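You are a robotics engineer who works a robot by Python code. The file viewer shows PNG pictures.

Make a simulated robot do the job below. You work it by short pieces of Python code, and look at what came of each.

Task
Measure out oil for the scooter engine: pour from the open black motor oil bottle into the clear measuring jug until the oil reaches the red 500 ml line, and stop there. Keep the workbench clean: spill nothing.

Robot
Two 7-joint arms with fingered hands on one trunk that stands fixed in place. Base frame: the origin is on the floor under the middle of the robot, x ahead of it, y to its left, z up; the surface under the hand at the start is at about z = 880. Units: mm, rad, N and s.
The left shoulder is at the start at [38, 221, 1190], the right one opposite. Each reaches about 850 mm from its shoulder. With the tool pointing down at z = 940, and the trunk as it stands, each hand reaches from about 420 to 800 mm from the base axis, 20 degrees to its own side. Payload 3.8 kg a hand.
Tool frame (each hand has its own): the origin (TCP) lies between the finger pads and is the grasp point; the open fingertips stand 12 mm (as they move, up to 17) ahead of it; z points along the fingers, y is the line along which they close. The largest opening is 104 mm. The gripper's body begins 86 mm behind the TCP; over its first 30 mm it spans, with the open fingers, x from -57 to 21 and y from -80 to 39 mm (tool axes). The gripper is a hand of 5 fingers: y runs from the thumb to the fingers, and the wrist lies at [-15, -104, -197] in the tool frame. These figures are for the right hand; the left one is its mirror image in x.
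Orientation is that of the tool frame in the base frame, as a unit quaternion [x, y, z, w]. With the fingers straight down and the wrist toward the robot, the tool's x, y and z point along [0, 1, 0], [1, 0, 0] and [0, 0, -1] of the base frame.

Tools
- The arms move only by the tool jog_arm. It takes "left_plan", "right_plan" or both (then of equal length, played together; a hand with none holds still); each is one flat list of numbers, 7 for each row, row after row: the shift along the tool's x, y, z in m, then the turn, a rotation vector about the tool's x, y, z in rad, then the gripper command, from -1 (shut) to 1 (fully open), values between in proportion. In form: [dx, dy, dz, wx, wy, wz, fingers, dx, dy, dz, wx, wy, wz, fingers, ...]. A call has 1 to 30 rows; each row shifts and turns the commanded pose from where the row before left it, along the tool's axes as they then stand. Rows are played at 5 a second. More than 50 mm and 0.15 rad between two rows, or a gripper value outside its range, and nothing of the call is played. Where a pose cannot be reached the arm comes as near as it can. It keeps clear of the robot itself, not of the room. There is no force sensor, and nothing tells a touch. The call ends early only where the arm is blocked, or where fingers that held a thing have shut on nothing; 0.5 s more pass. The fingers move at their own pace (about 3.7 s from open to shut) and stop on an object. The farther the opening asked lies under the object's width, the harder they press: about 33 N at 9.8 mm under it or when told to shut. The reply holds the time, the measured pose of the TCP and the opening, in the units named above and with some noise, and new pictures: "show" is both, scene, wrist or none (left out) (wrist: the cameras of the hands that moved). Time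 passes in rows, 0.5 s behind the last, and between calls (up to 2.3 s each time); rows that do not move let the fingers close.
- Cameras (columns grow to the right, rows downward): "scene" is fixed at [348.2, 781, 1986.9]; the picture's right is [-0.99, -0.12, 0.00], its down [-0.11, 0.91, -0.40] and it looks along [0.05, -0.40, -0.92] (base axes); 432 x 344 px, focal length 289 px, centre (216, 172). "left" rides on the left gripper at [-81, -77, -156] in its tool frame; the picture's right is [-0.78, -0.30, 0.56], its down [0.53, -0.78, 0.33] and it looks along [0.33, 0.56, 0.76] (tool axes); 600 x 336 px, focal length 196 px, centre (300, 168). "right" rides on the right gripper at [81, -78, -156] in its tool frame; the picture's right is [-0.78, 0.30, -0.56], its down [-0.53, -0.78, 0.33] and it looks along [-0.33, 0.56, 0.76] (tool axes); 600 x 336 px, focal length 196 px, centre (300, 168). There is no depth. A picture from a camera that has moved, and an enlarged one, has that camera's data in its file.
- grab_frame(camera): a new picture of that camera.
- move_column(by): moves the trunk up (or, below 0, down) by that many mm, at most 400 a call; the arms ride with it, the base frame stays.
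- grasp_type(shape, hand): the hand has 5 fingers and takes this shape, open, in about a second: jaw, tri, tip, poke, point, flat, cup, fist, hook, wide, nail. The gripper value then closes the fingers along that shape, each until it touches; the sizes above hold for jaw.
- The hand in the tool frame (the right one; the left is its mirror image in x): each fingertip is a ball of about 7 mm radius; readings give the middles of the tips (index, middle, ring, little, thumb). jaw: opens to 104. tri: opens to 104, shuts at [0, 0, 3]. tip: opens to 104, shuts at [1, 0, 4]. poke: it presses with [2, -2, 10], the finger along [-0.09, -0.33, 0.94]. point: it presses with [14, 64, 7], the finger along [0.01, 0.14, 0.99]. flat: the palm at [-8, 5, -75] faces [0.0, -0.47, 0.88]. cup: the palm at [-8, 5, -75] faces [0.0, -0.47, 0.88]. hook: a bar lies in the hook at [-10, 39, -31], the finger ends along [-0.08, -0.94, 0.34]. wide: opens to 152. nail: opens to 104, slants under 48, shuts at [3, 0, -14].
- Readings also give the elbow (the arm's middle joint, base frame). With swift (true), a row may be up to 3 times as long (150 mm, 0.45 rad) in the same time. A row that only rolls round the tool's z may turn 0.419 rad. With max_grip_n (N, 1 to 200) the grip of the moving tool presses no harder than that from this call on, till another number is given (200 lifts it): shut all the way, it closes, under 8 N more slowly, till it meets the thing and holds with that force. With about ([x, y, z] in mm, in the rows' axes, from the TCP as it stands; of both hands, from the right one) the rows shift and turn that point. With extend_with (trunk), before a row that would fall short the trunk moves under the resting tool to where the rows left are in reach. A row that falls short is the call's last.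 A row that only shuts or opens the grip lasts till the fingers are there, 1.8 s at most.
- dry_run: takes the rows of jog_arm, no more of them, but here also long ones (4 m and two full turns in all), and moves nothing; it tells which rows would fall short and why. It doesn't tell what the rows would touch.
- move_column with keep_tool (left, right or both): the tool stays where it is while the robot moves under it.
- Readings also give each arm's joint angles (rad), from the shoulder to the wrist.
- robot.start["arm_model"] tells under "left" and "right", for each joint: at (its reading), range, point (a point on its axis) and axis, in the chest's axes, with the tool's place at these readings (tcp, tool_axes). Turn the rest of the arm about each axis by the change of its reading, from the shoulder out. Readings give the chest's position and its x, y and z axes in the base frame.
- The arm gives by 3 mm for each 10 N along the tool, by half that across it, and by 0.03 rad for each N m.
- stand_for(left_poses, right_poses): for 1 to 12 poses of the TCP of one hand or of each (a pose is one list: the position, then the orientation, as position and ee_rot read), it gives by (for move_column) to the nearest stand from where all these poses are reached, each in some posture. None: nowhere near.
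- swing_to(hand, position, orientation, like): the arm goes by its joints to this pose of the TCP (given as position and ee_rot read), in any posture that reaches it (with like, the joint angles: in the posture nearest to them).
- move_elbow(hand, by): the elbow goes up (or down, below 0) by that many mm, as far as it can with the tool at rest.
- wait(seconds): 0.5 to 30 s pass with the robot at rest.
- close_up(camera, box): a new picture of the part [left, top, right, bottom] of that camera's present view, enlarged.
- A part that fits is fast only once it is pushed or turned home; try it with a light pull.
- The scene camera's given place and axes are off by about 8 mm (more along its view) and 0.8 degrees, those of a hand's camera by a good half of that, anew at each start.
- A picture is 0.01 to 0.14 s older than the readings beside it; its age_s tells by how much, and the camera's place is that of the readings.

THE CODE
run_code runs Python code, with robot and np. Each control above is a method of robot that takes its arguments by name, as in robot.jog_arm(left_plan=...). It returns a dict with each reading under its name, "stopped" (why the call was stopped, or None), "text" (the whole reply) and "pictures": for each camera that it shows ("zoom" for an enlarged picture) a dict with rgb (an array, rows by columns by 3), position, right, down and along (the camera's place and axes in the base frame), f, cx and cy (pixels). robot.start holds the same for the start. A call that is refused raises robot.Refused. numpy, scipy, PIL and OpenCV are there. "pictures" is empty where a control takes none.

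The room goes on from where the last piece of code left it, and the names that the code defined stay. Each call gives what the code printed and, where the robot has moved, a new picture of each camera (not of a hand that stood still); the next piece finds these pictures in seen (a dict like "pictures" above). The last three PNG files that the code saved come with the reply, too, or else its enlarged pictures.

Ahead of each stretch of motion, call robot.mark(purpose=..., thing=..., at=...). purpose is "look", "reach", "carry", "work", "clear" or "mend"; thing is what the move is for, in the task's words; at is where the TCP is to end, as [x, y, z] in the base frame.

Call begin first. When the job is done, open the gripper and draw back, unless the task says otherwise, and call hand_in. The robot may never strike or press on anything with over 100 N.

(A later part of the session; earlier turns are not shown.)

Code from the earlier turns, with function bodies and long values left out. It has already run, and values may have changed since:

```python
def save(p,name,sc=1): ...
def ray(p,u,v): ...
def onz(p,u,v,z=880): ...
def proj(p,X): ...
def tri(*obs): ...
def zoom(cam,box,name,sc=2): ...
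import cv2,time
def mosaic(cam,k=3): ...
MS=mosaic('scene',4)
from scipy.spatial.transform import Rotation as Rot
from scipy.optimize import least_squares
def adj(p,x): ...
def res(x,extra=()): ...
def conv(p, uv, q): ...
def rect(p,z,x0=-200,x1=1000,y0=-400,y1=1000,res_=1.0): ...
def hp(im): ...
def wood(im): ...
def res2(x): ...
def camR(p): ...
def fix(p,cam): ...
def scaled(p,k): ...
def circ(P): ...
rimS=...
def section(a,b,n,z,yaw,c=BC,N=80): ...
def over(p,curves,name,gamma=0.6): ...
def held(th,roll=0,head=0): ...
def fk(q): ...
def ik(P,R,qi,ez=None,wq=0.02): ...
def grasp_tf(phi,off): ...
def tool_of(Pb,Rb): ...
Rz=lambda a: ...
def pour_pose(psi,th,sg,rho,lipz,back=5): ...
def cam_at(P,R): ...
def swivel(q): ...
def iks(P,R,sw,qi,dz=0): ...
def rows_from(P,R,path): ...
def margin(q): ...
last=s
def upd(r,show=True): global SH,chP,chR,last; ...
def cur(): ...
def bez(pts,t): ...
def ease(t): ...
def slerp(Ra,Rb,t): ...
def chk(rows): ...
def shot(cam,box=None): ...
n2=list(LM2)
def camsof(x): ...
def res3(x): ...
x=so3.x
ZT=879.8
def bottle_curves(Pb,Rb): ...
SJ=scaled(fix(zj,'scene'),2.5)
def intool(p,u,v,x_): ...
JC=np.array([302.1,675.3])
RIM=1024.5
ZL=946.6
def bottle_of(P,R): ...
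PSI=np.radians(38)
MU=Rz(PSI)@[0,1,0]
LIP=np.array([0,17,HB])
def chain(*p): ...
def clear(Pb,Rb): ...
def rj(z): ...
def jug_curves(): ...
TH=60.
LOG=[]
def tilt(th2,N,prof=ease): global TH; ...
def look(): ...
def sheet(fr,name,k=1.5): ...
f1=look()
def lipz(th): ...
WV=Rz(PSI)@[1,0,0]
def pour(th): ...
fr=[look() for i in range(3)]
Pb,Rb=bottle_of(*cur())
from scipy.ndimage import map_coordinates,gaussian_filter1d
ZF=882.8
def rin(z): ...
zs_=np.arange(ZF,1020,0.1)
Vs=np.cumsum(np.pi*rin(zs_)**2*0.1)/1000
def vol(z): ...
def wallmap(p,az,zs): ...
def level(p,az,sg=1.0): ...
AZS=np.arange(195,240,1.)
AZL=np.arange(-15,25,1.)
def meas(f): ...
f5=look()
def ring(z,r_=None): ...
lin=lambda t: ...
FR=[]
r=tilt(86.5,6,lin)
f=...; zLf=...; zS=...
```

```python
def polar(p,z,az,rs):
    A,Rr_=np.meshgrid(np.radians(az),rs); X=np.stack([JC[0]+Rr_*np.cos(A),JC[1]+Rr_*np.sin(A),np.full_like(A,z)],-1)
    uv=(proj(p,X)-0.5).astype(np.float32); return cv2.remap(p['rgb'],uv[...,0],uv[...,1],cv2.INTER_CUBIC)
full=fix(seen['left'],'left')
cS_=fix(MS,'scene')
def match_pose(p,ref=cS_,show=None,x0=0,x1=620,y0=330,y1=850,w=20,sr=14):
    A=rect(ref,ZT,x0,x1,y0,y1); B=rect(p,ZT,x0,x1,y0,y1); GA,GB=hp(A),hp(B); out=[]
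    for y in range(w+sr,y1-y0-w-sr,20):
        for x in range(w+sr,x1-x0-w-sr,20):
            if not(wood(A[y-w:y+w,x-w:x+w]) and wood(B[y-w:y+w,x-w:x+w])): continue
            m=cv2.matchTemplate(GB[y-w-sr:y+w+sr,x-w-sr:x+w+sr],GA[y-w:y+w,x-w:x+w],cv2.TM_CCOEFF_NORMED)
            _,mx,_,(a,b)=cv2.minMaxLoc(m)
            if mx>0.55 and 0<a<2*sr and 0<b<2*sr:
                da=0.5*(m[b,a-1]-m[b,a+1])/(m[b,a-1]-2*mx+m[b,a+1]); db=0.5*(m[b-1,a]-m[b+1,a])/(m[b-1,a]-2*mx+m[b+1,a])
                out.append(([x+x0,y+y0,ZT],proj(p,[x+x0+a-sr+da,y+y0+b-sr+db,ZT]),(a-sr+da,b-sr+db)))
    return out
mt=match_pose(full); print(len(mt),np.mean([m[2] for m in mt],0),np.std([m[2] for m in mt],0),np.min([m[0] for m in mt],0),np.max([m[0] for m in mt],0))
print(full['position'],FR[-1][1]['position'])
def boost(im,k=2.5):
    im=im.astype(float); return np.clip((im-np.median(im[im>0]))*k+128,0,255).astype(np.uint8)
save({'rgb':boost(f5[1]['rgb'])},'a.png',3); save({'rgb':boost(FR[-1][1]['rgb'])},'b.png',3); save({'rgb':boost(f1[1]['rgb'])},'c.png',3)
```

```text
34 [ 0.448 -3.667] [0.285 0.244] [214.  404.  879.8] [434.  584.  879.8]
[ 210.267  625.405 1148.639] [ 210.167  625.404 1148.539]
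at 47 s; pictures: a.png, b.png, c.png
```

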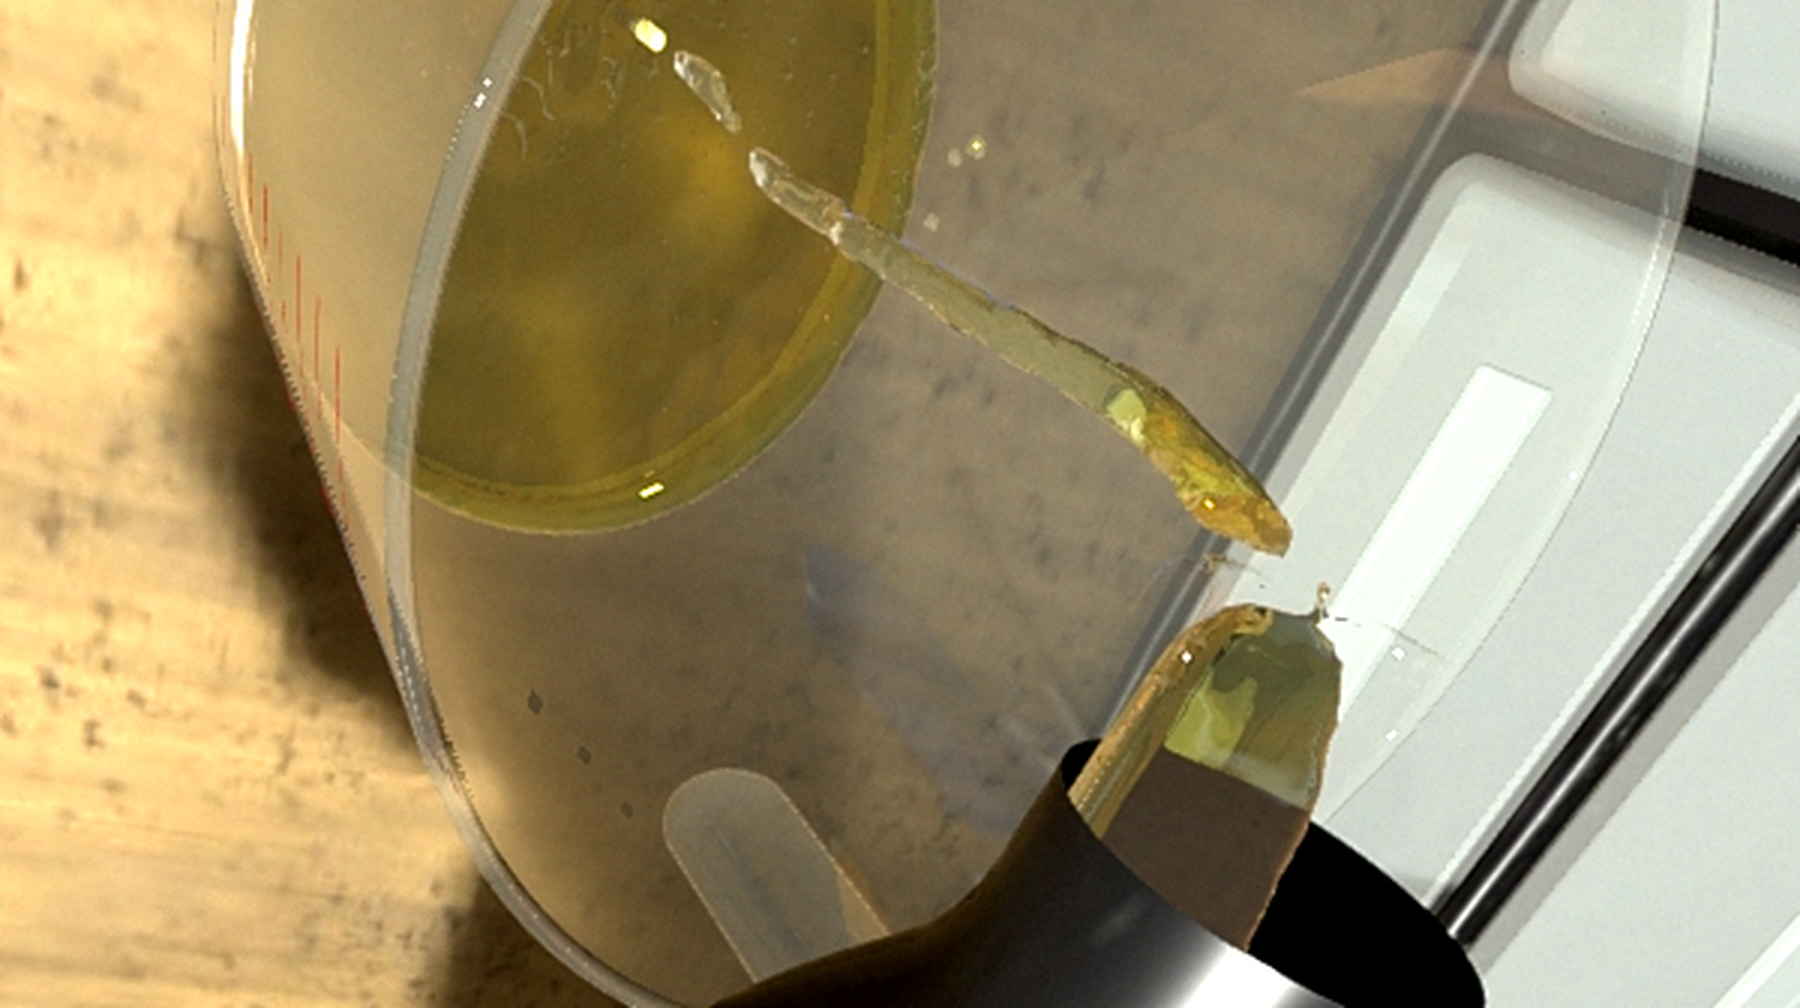

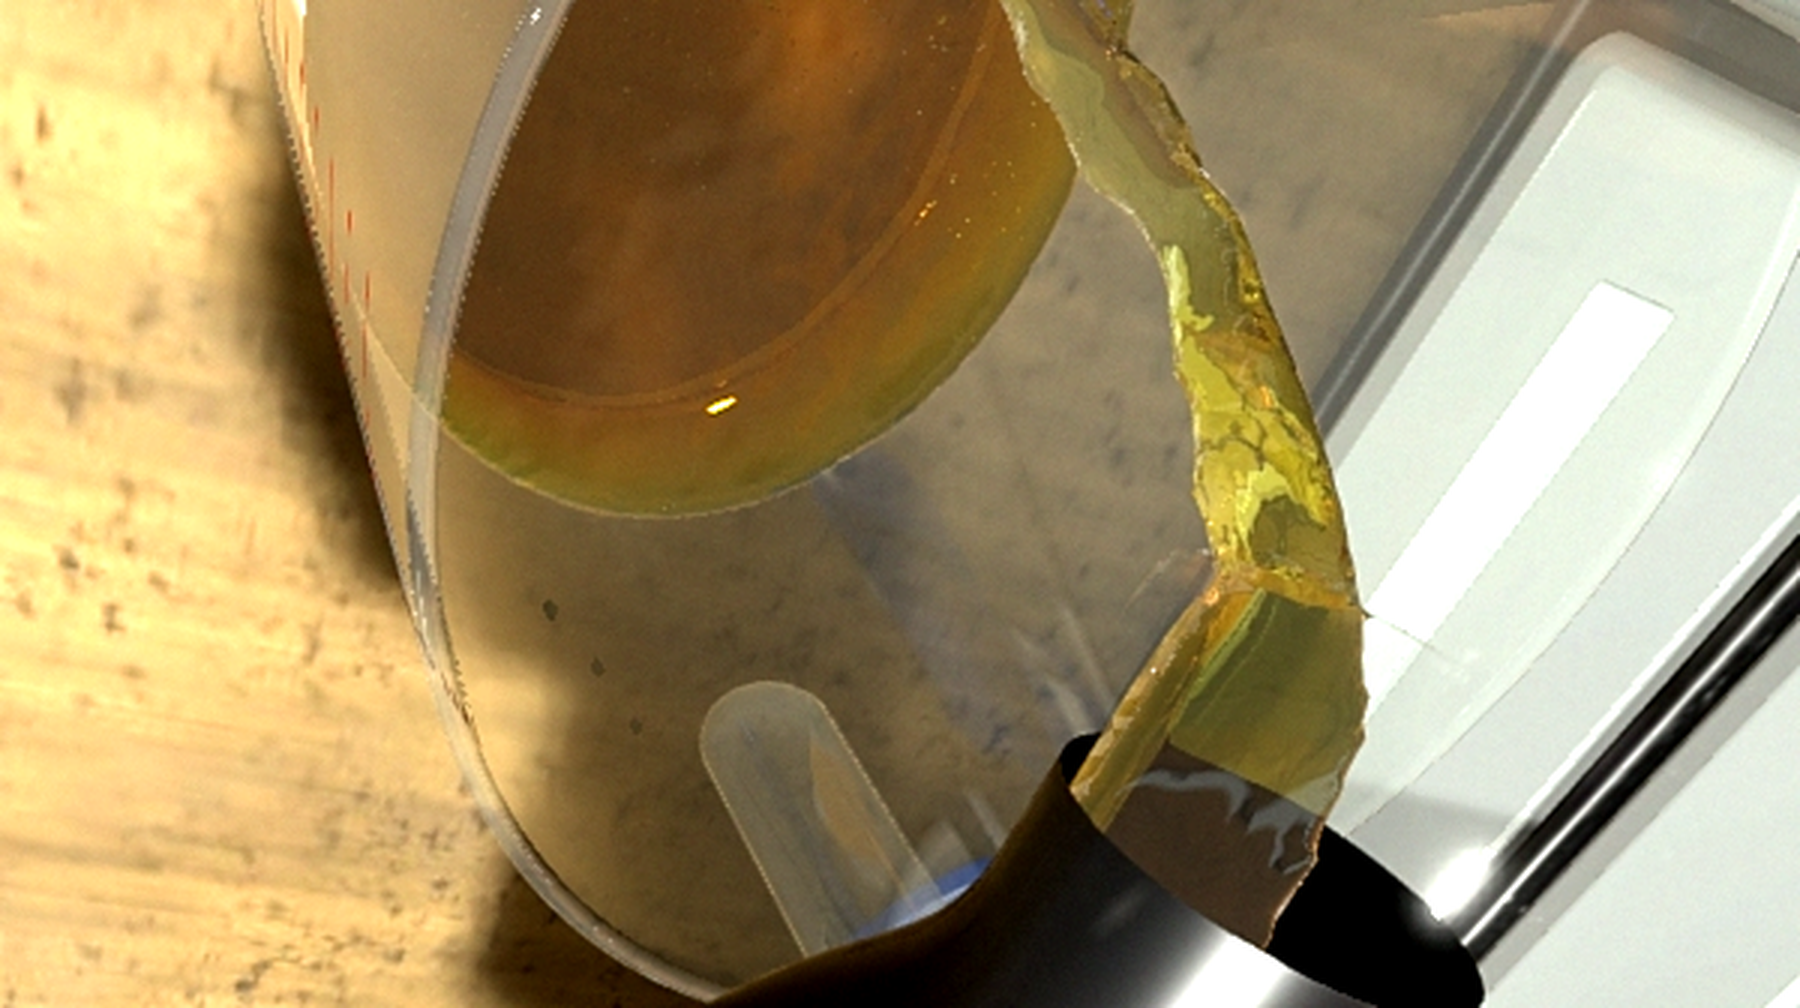

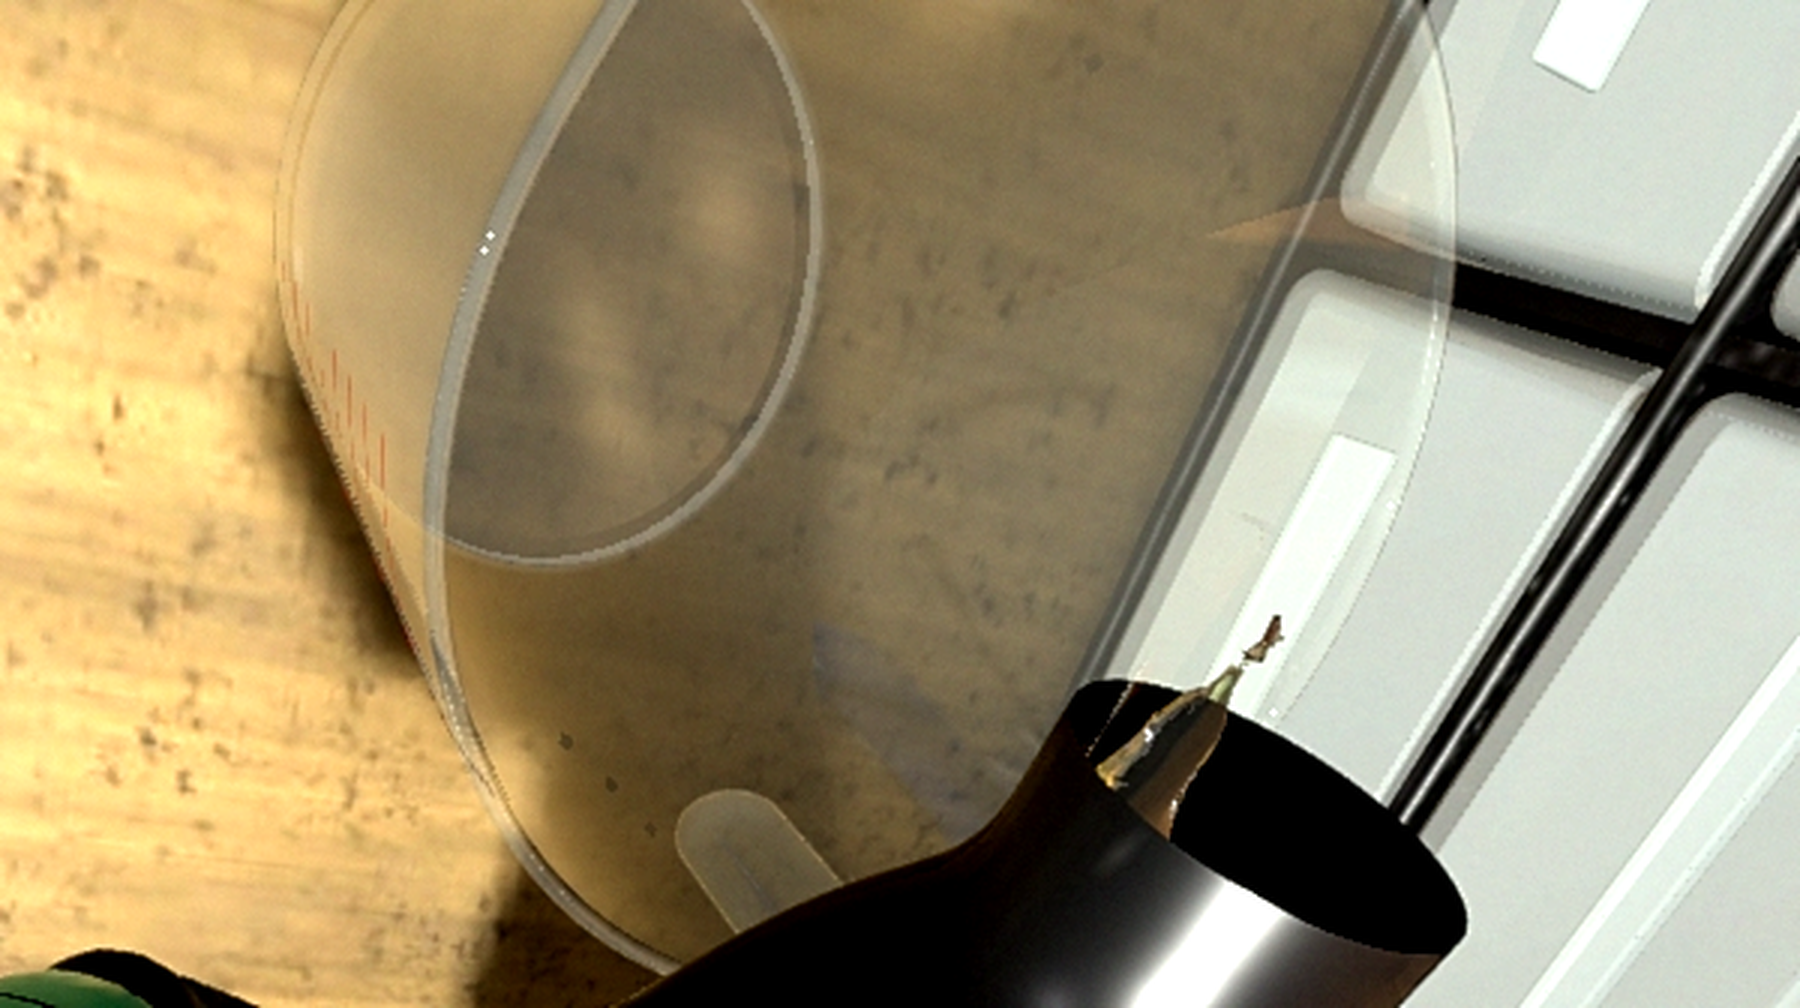

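```python
def scene_edge(p,z,az):
    rs=np.arange(rin(z)-4,rin(z)+4,0.1); m=np.log(polar(dict(p,rgb=p['rgb'].astype(np.float32)),z,az,rs).clip(1)+4)
    y=2*m[...,1]-m[...,0]-m[...,2]; lum=m[...,2]
    d=gaussian_filter1d(gaussian_filter1d(lum,3,axis=0,order=1),1,axis=1); r_=rs[d.argmax(0)]
    return proj(p,np.c_[JC[0]+r_*np.cos(np.radians(az)),JC[1]+r_*np.sin(np.radians(az)),np.full(len(az),z)]),r_
fS,fL=FR[-1]
az=np.r_[np.arange(-30,25,2.),np.arange(130,246,2.)]
eS,r_=scene_edge(fS,923,az); print(r_.round(1))
rimC=np.array([(420,470),(420,580),(452,730),(490,820),(545,890),(620,955),(690,990)])/3
rimO=np.array([(1400,790),(1500,717),(1600,605),(1680,470),(1750,340),(1790,262)])/3
oilL=np.array([(443,420),(500,472),(570,502),(660,517),(750,503),(830,465),(900,415),(980,335),(1040,250),(1078,170)])/3
def rad(p,uvs,z,c): return np.array([np.linalg.norm(onz(p,*uv,z)[:2]-c) for uv in uvs])
def resj(x):
    a=adj(full,x[:6]); b=adj(fL,x[:6]); c=x[6:8]; zr,rr,zo,ro=x[8:12]
    r=[np.ravel([proj(a,m[0])-m[1] for m in mt])/0.2,(rad(b,rimC[1:],zr,c)-rr)/0.3,(rad(b,rimO,zr,c)-rr-1.2)/0.4,(rad(SJ,rimS,zr,c)-rr)/0.25,
       (rad(b,oilL,zo,c)-ro)/0.3,(rad(fS,eS,zo,c)-ro)/0.5,x[:3]/3,x[3:6]/0.008]
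    return np.concatenate(r)
sj=least_squares(resj,np.r_[np.zeros(6),JC,RIM,59,923,51],loss='soft_l1',x_scale='jac'); print(sj.x, np.sqrt(np.diag(np.linalg.inv(sj.jac.T@sj.jac)))); print(sj.fun[68:102].round(1)); print(rin(sj.x[10]))
for n,P_ in zip(n2,x[43:].reshape(-1,3)):
    if n[0]=='l' and n[1]!='a': print(n,np.linalg.norm(P_[:2]-sj.x[6:8]),P_[2])
print(level(adj(fL,sj.x[:6]),AZL),level(adj(fL,sj.x[:6]),np.arange(-50,-10,1.)))
```

```text
[50.7 50.6 50.6 50.6 50.6 50.6 50.7 50.7 50.7 50.7 50.7 50.7 50.6 50.6 50.5 50.6 50.6 50.5 50.5 50.5 50.6 50.7 50.7 50.7 50.6 50.6 50.6 50.6 50.8 50.9 50.9
 51.  50.9 50.9 50.9 51.  51.1 50.9 50.6 50.6 50.7 50.8 50.8 50.8 50.7 50.6 50.7 50.9 50.9 50.9 50.9 50.9 50.9 50.9 51.  51.1 51.1 51.1 51.2 51.2 51.3 51.3
 51.2 51.1 51.  51.  51.  51.  51.  51.  51.1 51.2 51.1 51.  50.9 51.  51.  51.  51.  51.  51.  51.  51.  51.1 51.1 51. ]
[  -0.89     4.334    0.1     -0.001   -0.002   -0.002  302.024  675.222 1024.934   58.959  924.711   50.702] [0.473 0.312 0.342 0.001 0.002 0.001 0.057 0.076 0.383 0.086 0.388 0.067]
[-0.1 -0.3  0.6 -0.3  0.1 -0.2 -0.9  5.4  5.1 -0.3 -1.7 -0.8  0.6 -0.2 -0.1  0.6 -0.1  1.6 -0.2  0.2 -2.9 -0.5  0.2  0.1 -1.8  0.5 -0.   1.2  1.4 -0.3 -0.9
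 -0.2  0.7 -0.3]
51.016872040541735
l500a 55.22871789078538 946.6950437162274
l500b 55.2809334309948 946.5870087329274
l250a 53.21825611454889 916.5916973120378
l250b 53.381693717707535 916.3967926584517
(924.25, 0.25) (924.25, 0.25)
at 47 s; pictures: none, as the robot has not moved
```

```python
JC2=sj.x[6:8].copy(); dL=sj.x[:6].copy(); Rc=camR(fL); dLloc=np.r_[Rc.T@dL[:3],Rc.T@dL[3:]]
def rin(z): return 50.7+0.068*(np.asarray(z)-924.7)
Vs=np.cumsum(np.pi*(rin(zs_)+0.25)**2*0.1)/1000; Vs+=500-np.interp(ZL,zs_,Vs); print(vol(916.5))
def corr(p): Rc=camR(p); return adj(p,np.r_[Rc@dLloc[:3],Rc@dLloc[3:]])
AZL=np.arange(-45,15,1.)
print([(level(f[0],AZS,2)[0],level(corr(f[1]),AZL)[0]) for f in FR])
def backpose(th,th0):
    Pb,Rb=pour(th0); lip=Pb+Rb@LIP; Rb=Rz(PSI)@Rot.from_rotvec([-np.radians(th),0,0]).as_matrix()
    lip[2]=np.interp(th,[45,60,70,78,85,th0],[1138,1110,1089,1073,1061,lip[2]]); return lip-Rb@LIP,Rb
H=[]; FR2=[]; step=0.35
while True:
    tilt(TH+step,2,lin); t=last['clock']
    f=look(); FR2.append(f); a=level(f[0],AZS,2); b=level(corr(f[1]),AZL)
    z=(a[0]+b[0])/2 if abs(a[0]-b[0])<4 else (a[0] if a[1]<b[1] else b[0])
    H.append((t,z)); h=np.array(H[-5:])
    if len(h)>=3: rate,zf=np.polyfit(h[:,0]-t,h[:,1],1); zf=(zf+z)/2
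    else: rate,zf=1.7,z
    print('   ',a,b,'z %.1f rate %.2f vol %.0f'%(zf,rate,vol(zf)))
    if zf+np.clip(rate,0.3,2.5)*1.2>=ZL or len(H)>35: break
    want=np.clip((ZL-zf)/6,0.75,2.0)
    step=float(np.clip(0.15*want+0.3*(want-rate),0.02,0.4))
TH0=TH; P,R=tool_of(*pour(TH))
path=[(*tool_of(*backpose(TH0-(TH0-78)*u,TH0)),-1) for u in (0.15,0.36,0.57,0.75,0.88,0.96,1)]
robot.mark(purpose='work',thing='stop the pour at the red 500 ml line',at=[round(float(v)) for v in path[-1][0]])
r=upd(robot.jog_arm(left_plan=rows_from(P,R,path))); TH=78
f=look(); print(level(f[0],AZS,2),level(corr(f[1]),AZL))
over(scaled(corr(f[1]),2),[ring(ZL),ring(RIM,59)],'a.png',0.7); save(f[0],'b.png',2.5); sheet(FR2[-3:],'c.png')
```

```text
249.9514498356192
[(902.5, 903.75), (907.25, 905.875), (913.5, 912.25), (919.5, 919.75), (924.75, 924.75)]
t 47.4 None cmd 90.85 tilt 90.97 lip [ 313.9  663.3 1051.6] [0.045, 0.096, 1.066, 2.056, 0.688, -1.518, 2.471] 39.7
    (928.25, 0.5) (926.5, 0.25) z 927.4 rate 1.70 vol 338
t 48.4 None cmd 91.24 tilt 91.72 lip [ 314.6  662.7 1052. ] [0.049, 0.096, 1.07, 2.053, 0.695, -1.518, 2.473] 39.7
    (930.75, 0.25) (927.75, 0.0) z 929.2 rate 1.70 vol 353
t 49.4 None cmd 91.63 tilt 92.12 lip [ 313.6  664.7 1049.8] [0.051, 0.098, 1.072, 2.051, 0.7, -1.527, 2.478] 39.7
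    (933.25, 0.25) (931.5, 0.25) z 932.3 rate 2.50 vol 378
t 50.4 None cmd 91.77999999999997 tilt 92.47 lip [ 315.   664.2 1050.6] [0.054, 0.098, 1.075, 2.049, 0.705, -1.524, 2.477] 39.7
    (935.5, 0.25) (934.25, 0.25) z 934.8 rate 2.56 vol 400
t 51.3 None cmd 91.89296875000001 tilt 92.39 lip [ 314.8  664.2 1050.6] [0.054, 0.096, 1.075, 2.049, 0.705, -1.524, 2.477] 39.7
    (937.0, 0.25) (936.375, 0.875) z 936.8 rate 2.48 vol 416
t 52.4 None cmd 91.91296875 tilt 92.39 lip [ 314.8  664.2 1050.7] [0.054, 0.098, 1.075, 2.049, 0.705, -1.524, 2.477] 39.7
    (939.25, 0.25) (937.75, 0.5) z 938.7 rate 2.30 vol 433
t 53.6 None cmd 91.93296875 tilt 92.39 lip [ 314.3  664.  1050.1] [0.052, 0.094, 1.075, 2.053, 0.705, -1.525, 2.477] 39.7
    (940.5, 0.5) (938.75, 0.25) z 939.9 rate 1.73 vol 443
t 54.8 None cmd 91.95296875 tilt 92.37 lip [ 314.6  664.5 1050.3] [0.054, 0.096, 1.075, 2.047, 0.703, -1.522, 2.475] 39.7
    (942.0, 0.25) (940.25, 1.25) z 941.2 rate 1.38 vol 454
t 55.9 None cmd 91.97296874999999 tilt 92.37 lip [ 314.3  662.9 1050.6] [0.054, 0.096, 1.075, 2.051, 0.703, -1.525, 2.477] 39.7
    (943.25, 0.0) (940.5, 0.5) z 942.0 rate 1.12 vol 461
t 57.0 None cmd 91.99296874999999 tilt 92.45 lip [ 315.3  662.5 1050.9] [0.054, 0.093, 1.073, 2.051, 0.702, -1.522, 2.475] 39.7
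    (943.25, 0.25) (941.25, 0.25) z 942.4 rate 0.85 vol 464
t 58.2 None cmd 92.07506518288987 tilt 92.45 lip [ 314.9  664.5 1051.3] [0.054, 0.098, 1.075, 2.051, 0.703, -1.525, 2.477] 39.7
    (944.5, 0.25) (943.5, 0.5) z 943.9 rate 0.87 vol 477
t 59.3 None cmd 92.15179595212061 tilt 92.37 lip [ 314.7  663.1 1051.8] [0.054, 0.096, 1.073, 2.051, 0.702, -1.525, 2.478] 39.7
    (944.0, 1.25) (943.5, 0.25) z 943.9 rate 0.66 vol 477
t 60.6 None cmd 92.29275273257788 tilt 92.78 lip [ 314.8  663.2 1051.3] [0.058, 0.099, 1.077, 2.049, 0.707, -1.532, 2.484] 39.7
    (945.25, 0.5) (943.125, 0.625) z 944.3 rate 0.52 vol 480
t 61.7 None cmd 92.47340966688444 tilt 93.22 lip [ 315.4  664.9 1051.1] [0.059, 0.096, 1.082, 2.047, 0.714, -1.529, 2.478] 39.7
    (945.0, 0.75) (943.5, 0.75) z 944.4 rate 0.36 vol 481
t 62.8 None cmd 92.70405135508426 tilt 93.22 lip [ 315.4  664.3 1052. ] [0.061, 0.099, 1.082, 2.047, 0.714, -1.532, 2.48] 39.7
    (947.0, 0.25) (944.0, 0.5) z 945.3 rate 0.30 vol 488
t 63.6 None cmd 92.95167164020452 tilt 93.22 lip [ 315.5  664.3 1052.1] [0.061, 0.099, 1.082, 2.047, 0.714, -1.532, 2.48] 39.7
    (948.0, 0.25) (944.75, 0.25) z 946.2 rate 0.59 vol 496
None 65.9 [370.4, 571.2, 1067.2] [0.543, -0.523, 0.378, -0.537] 38.9 [0.0, 0.122, 0.967, 2.105, 0.51, -1.497, 2.457] [28.5, 279.8, 1030.2] [-24.3, 1.0, 1315.3]
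(948.75, 0.5) (945.0, 0.75)
at 66 s; pictures: scene, left, a.png, b.png, c.png
```

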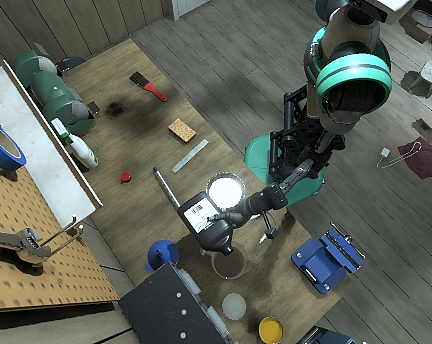

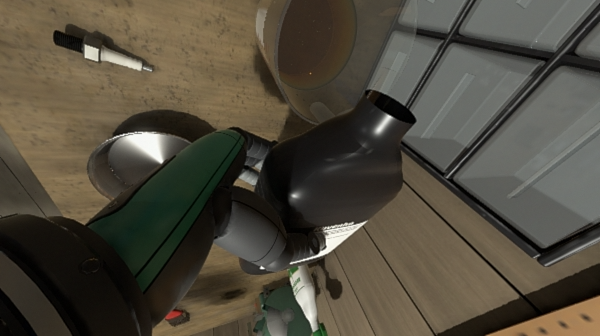

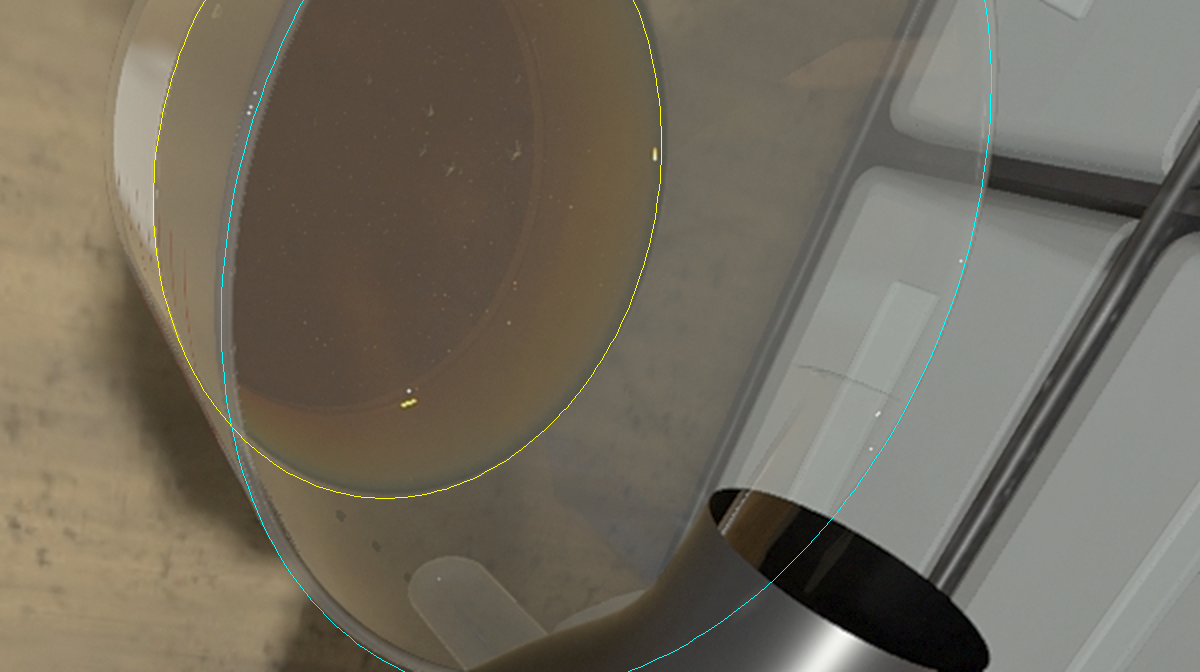

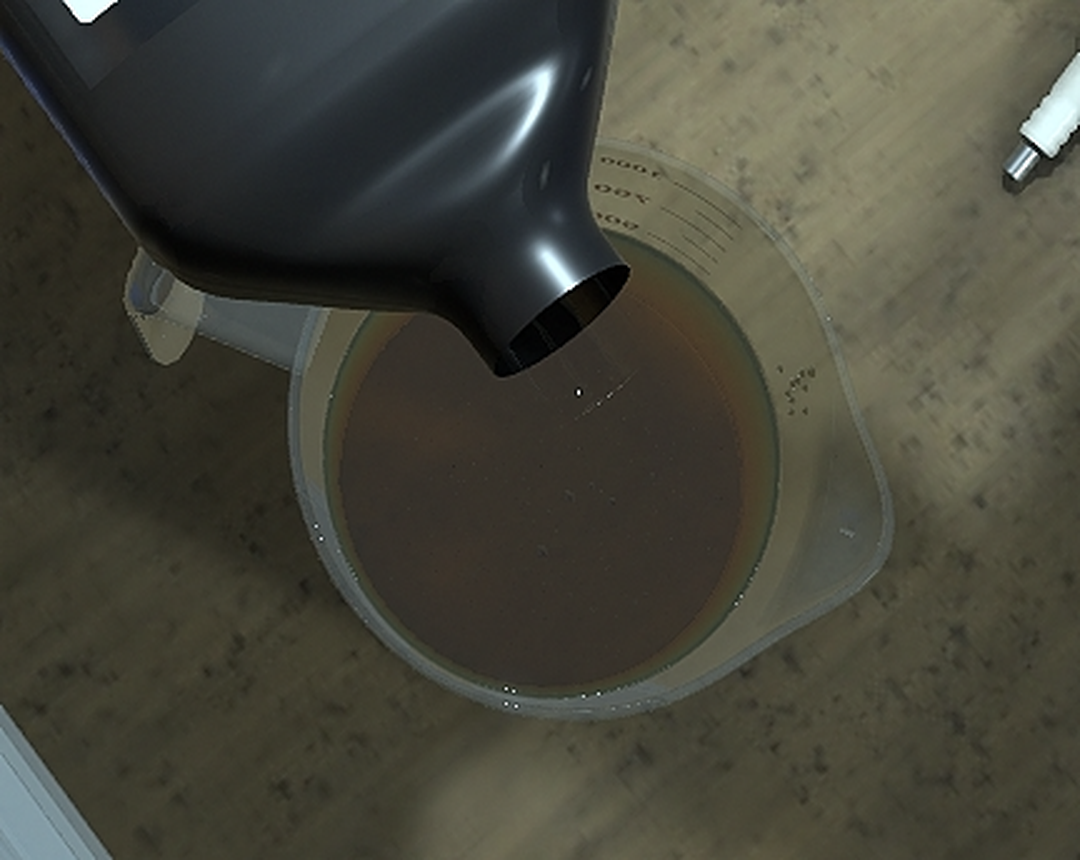

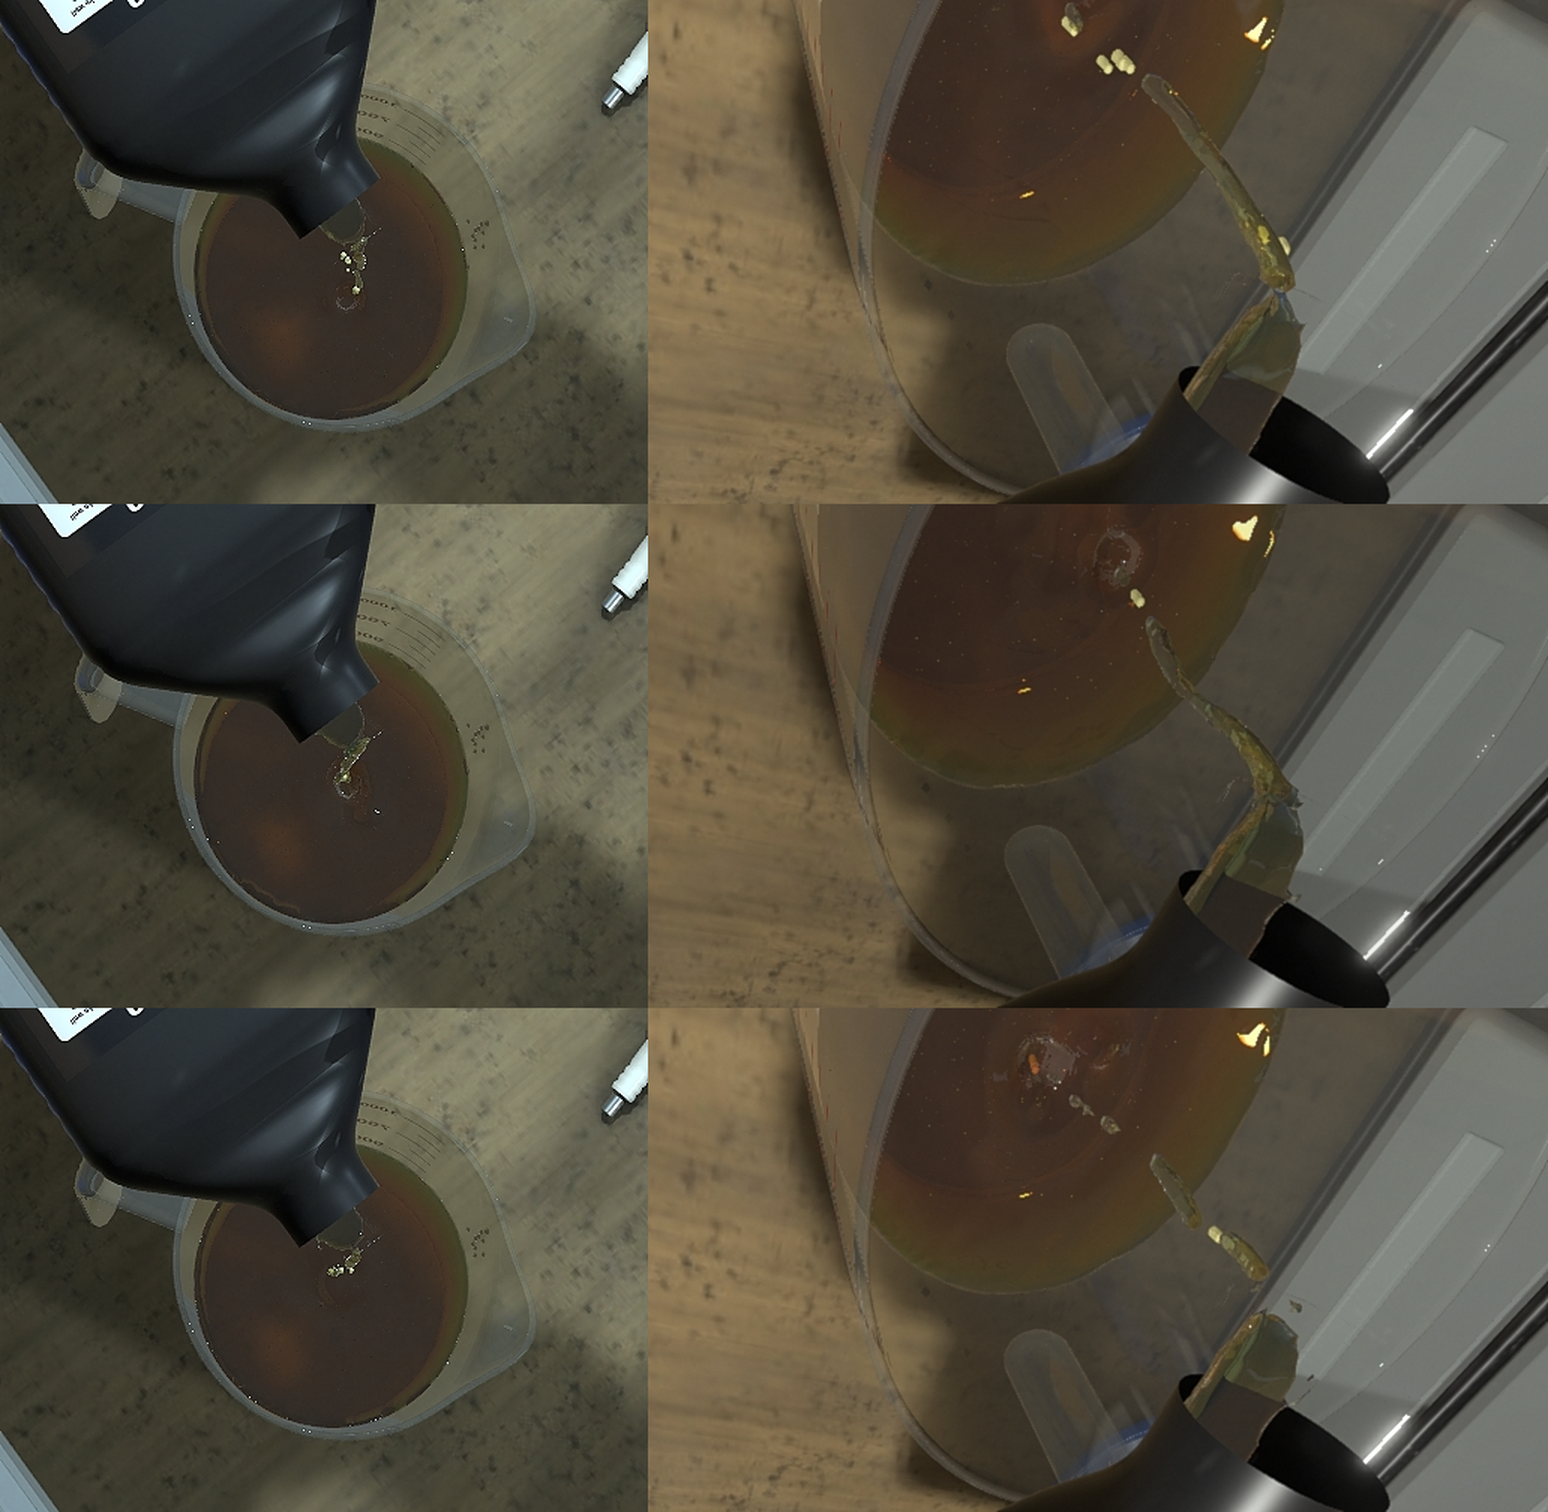

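```python
f=look(); full=shot('left'); zsc=shot('left',[235,15,335,71])
fS,fL=f; mt=match_pose(full); print(len(mt),np.mean([m[2] for m in mt],0))
def edge(p,z,az,w=3):
    rs=np.arange(rin(z)-w,rin(z)+w,0.05); m=polar(dict(p,rgb=p['rgb'].astype(np.float32)),z,az,rs).sum(-1)
    d=gaussian_filter1d(gaussian_filter1d(m,4,axis=0,order=1),1,axis=1); r_=rs[d.argmax(0)]
    return proj(p,np.c_[JC[0]+r_*np.cos(np.radians(az)),JC[1]+r_*np.sin(np.radians(az)),np.full(len(az),z)]),r_
eS,r1=edge(fS,ZL,np.r_[np.arange(-30,15,2.),np.arange(135,246,2.)],1.8); oilL,r2=edge(corr(fL),ZL,np.arange(-55,75,3.)); print(r1.round(1),r2.round(1))
def resk(x):
    a=adj(full,x[:6]); b=adj(fL,x[:6]); c=x[6:8]; zo,ro=x[8:10]
    return np.concatenate([np.ravel([proj(a,m[0])-m[1] for m in mt])/0.2,(rad(b,oilL,zo,c)-ro)/0.3,(rad(fS,eS,zo,c)-ro)/0.4,x[:3]/3,x[3:6]/0.008])
sk=least_squares(resk,np.r_[np.zeros(6),JC,ZL,52],loss='soft_l1',x_scale='jac'); print(sk.x,np.sqrt(np.diag(np.linalg.inv(sk.jac.T@sk.jac))),vol(sk.x[8]))
save({'rgb':boost(zsc['rgb'],2)},'a.png',2.5)
over(scaled(adj(fL,sk.x[:6]),2),[ring(RIM,59)],'b.png',0.7)
Pb,Rb=bottle_of(*cur())
over(scaled(shot('scene',[170,195,278,281]),2.5),bottle_curves(Pb,Rb),'c.png',0.7); print(last['left_fingertips'])
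```

```text
30 [-0.368 -2.227]
[52.3 52.3 52.3 52.3 52.3 52.2 52.2 52.2 52.2 52.1 52.1 52.  52.1 52.3 52.3 52.2 52.2 52.2 52.2 52.2 52.2 52.1 52.3 52.5 52.5 52.5 52.5 52.6 52.5 52.2 52.1
 52.1 52.2 52.4 52.4 52.4 52.4 52.5 52.6 52.5 52.5 52.5 52.5 52.5 52.4 52.4 52.5 52.5 52.5 52.6 52.6 52.7 52.7 52.8 52.8 52.6 52.6 52.5 52.5 53.2 53.2 53.1
 53.  53.1 53.2 53.1 53.1 53.1 53.1 53.2 53.2 53.1 53.1 53.  53.  53.  53.  53.  53.1] [51.3 51.2 51.2 51.2 51.3 51.2 51.3 51.3 51.4 51.4 51.5 51.5 51.5 51.5 51.6 51.7 51.8 51.8 51.9 52.  52.  52.1 52.2 52.3 52.3 52.4 52.5 52.6 52.6 52.6 52.7
 52.8 52.9 53.  53.2 53.2 53.2 53.2 53.2 53.2 53.3 50.4 50.4 50.4]
[  1.061   2.01    3.102   0.004   0.003  -0.003 301.993 675.126 949.643  52.263] [0.749 0.706 0.523 0.002 0.003 0.001 0.06  0.099 0.521 0.065] 526.3934132963781
[[-7.4, 30.7, 3.8], [10.7, 29.8, 5.0], [27.0, 29.7, -0.2], [43.4, 23.3, -11.3], [-3.1, -33.7, 2.8]]
at 66 s; pictures: a.png, b.png, c.png
```

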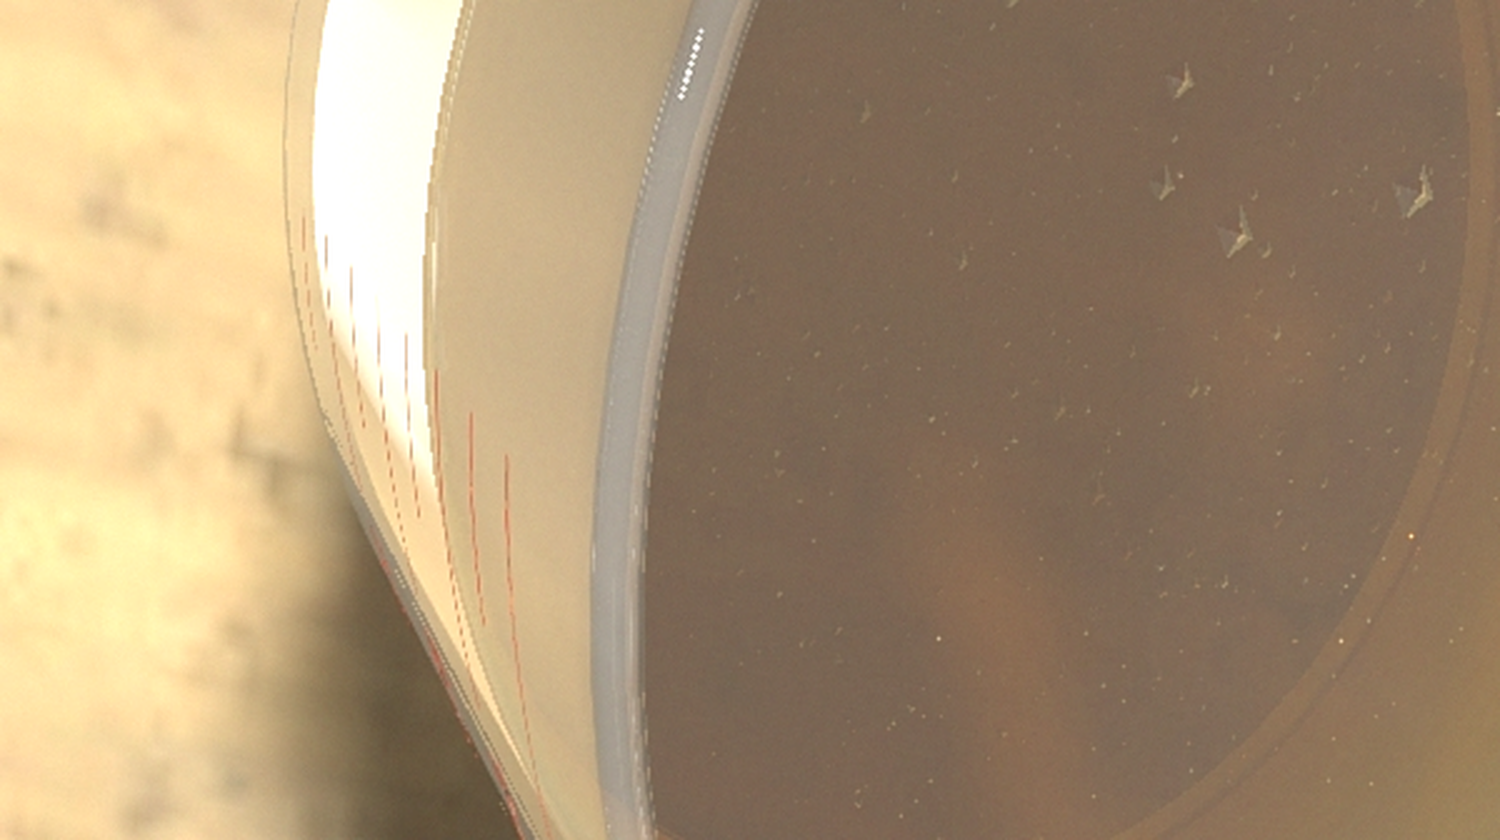

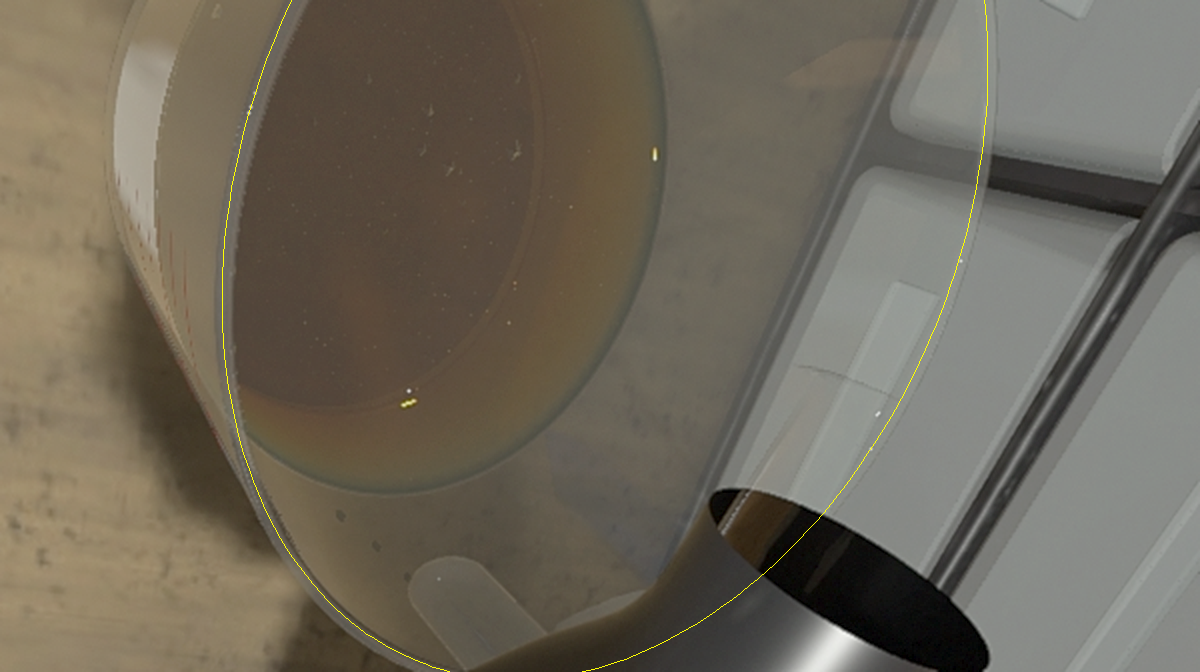

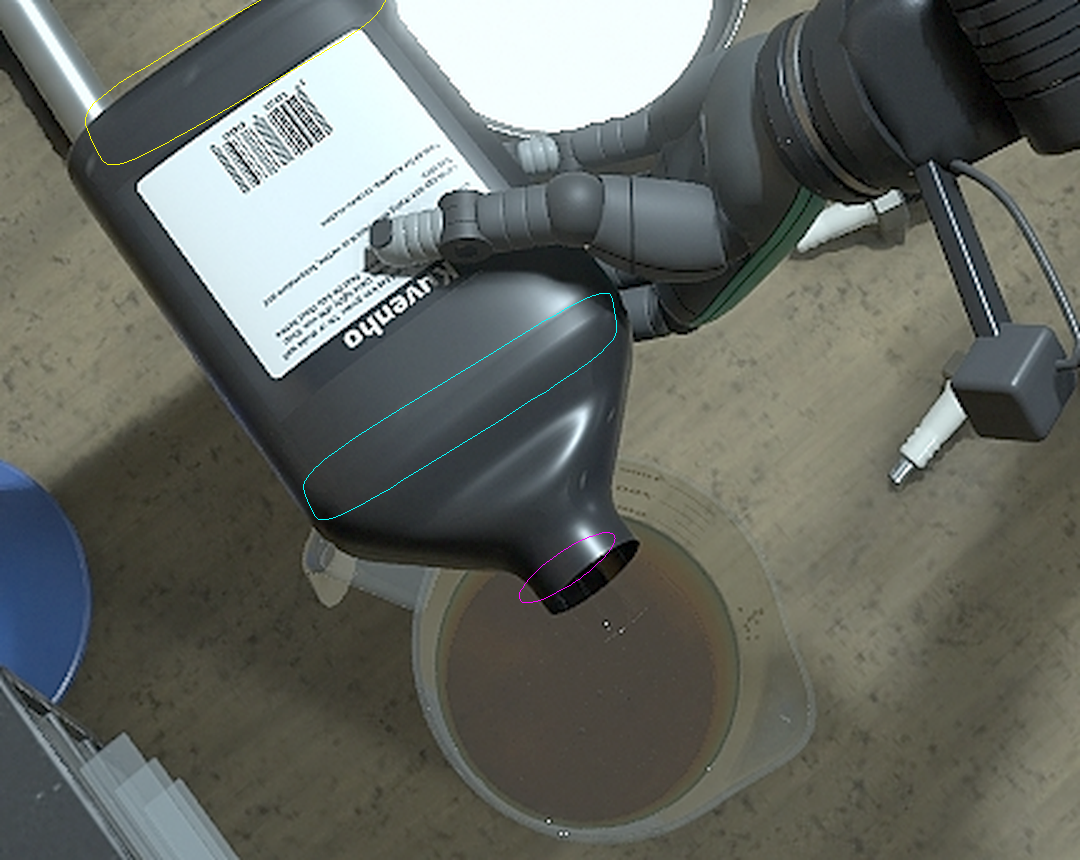

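```python
rimC=np.array([(229,380),(243,460),(272,530),(310,585),(360,632),(420,662)])/2
rimO=np.array([(998,100),(993,185),(972,260),(946,330),(905,402),(860,470)])/2
nearL=np.array([(471,0),(448,105),(438,200),(437,300)])/2.5
def resk(x):
    a=adj(full,x[:6]); b=adj(fL,x[:6]); d=adj(zsc,x[:6]); c=x[6:8]; zo,ro=x[8:10]
    return np.concatenate([(rad(b,rimC,1024.9,c)-58.96)/0.2,(rad(b,rimO,1024.9,c)-60.1)/0.3,(rad(d,nearL,zo,c)-ro)/0.3,
      (proj(d,[268.8,631.04,946.6])-np.array([378,298])/2.5)/1.5,(proj(d,[269.85,632.63,916.4])-np.array([326,236])/2.5)/1.5,
      np.ravel([proj(a,m[0])-m[1] for m in mt])/0.3,(rad(b,oilL[:-3],zo,c)-ro)/0.3,(rad(fS,eS,zo,c)-ro)/0.4,x[:3]/3,x[3:6]/0.008])
sk=least_squares(resk,sk.x,loss='soft_l1',x_scale='jac'); print(sk.x,vol(sk.x[8]),sk.fun[:20].round(1))
b=adj(fL,sk.x[:6]); zs=np.arange(938,954,0.5); m=wallmap(b,np.arange(0,25,1.),zs).mean(1)
print(np.c_[zs,m].round(1))
zf_=shot('left',[320,10,380,43.6]); save({'rgb':boost(zf_['rgb'],3)},'a.png',2)
gS=scaled(shot('scene',[170,185,278,271]),2.5); save(gS,'b.png')
gL=scaled(shot('left',[200,70,560,272]),2); save({'rgb':(255*(gL['rgb']/255.)**0.7).astype(np.uint8)},'c.png')
```

```text
[  0.029   2.472   2.335   0.002  -0.     -0.003 301.939 675.147 949.024  52.27 ] 521.0085636829319 [-0.4  1.8  1.6  0.5 -0.2 -3.1  0.1  3.6  2.1  1.5 -3.2 -5.  -0.3 -0.4 -1.  -1.9 -0.5 -2.7 -0.7 -2.9]
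[[938.   68.2  57.5  38.2]
 [938.5  68.2  57.7  38.5]
 [939.   68.   57.7  38.7]
 [939.5  67.8  57.7  38.9]
 [940.   67.9  58.   39.4]
 [940.5  67.7  58.2  39.8]
 [941.   67.4  58.1  40.1]
 [941.5  67.3  58.2  40.6]
 [942.   66.8  58.2  41.1]
 [942.5  66.2  58.2  41.6]
 [943.   65.4  58.2  42.1]
 [943.5  64.4  58.   42.7]
 [944.   63.   57.5  42.9]
 [944.5  61.3  56.6  42.8]
 [945.   59.6  55.6  42.6]
 [945.5  57.8  54.5  42.4]
 [946.   56.   53.4  42.3]
 [946.5  54.1  52.3  42.1]
 [947.   52.3  51.1  41.5]
 [947.5  51.3  50.2  40.9]
 [948.   53.3  51.6  42.4]
 [948.5  58.9  55.9  46.5]
 [949.   65.   60.8  50.9]
 [949.5  68.6  63.6  53.2]
 [950.   69.1  63.7  53. ]
 [950.5  68.8  63.4  52.5]
 [951.   68.9  63.5  52.6]
 [951.5  69.2  63.9  52.8]
 [952.   69.4  64.3  53.1]
 [952.5  69.5  64.5  53.5]
 [953.   69.6  64.7  53.7]
 [953.5  69.8  64.6  53.9]]
at 66 s; pictures: a.png, b.png, c.png
```

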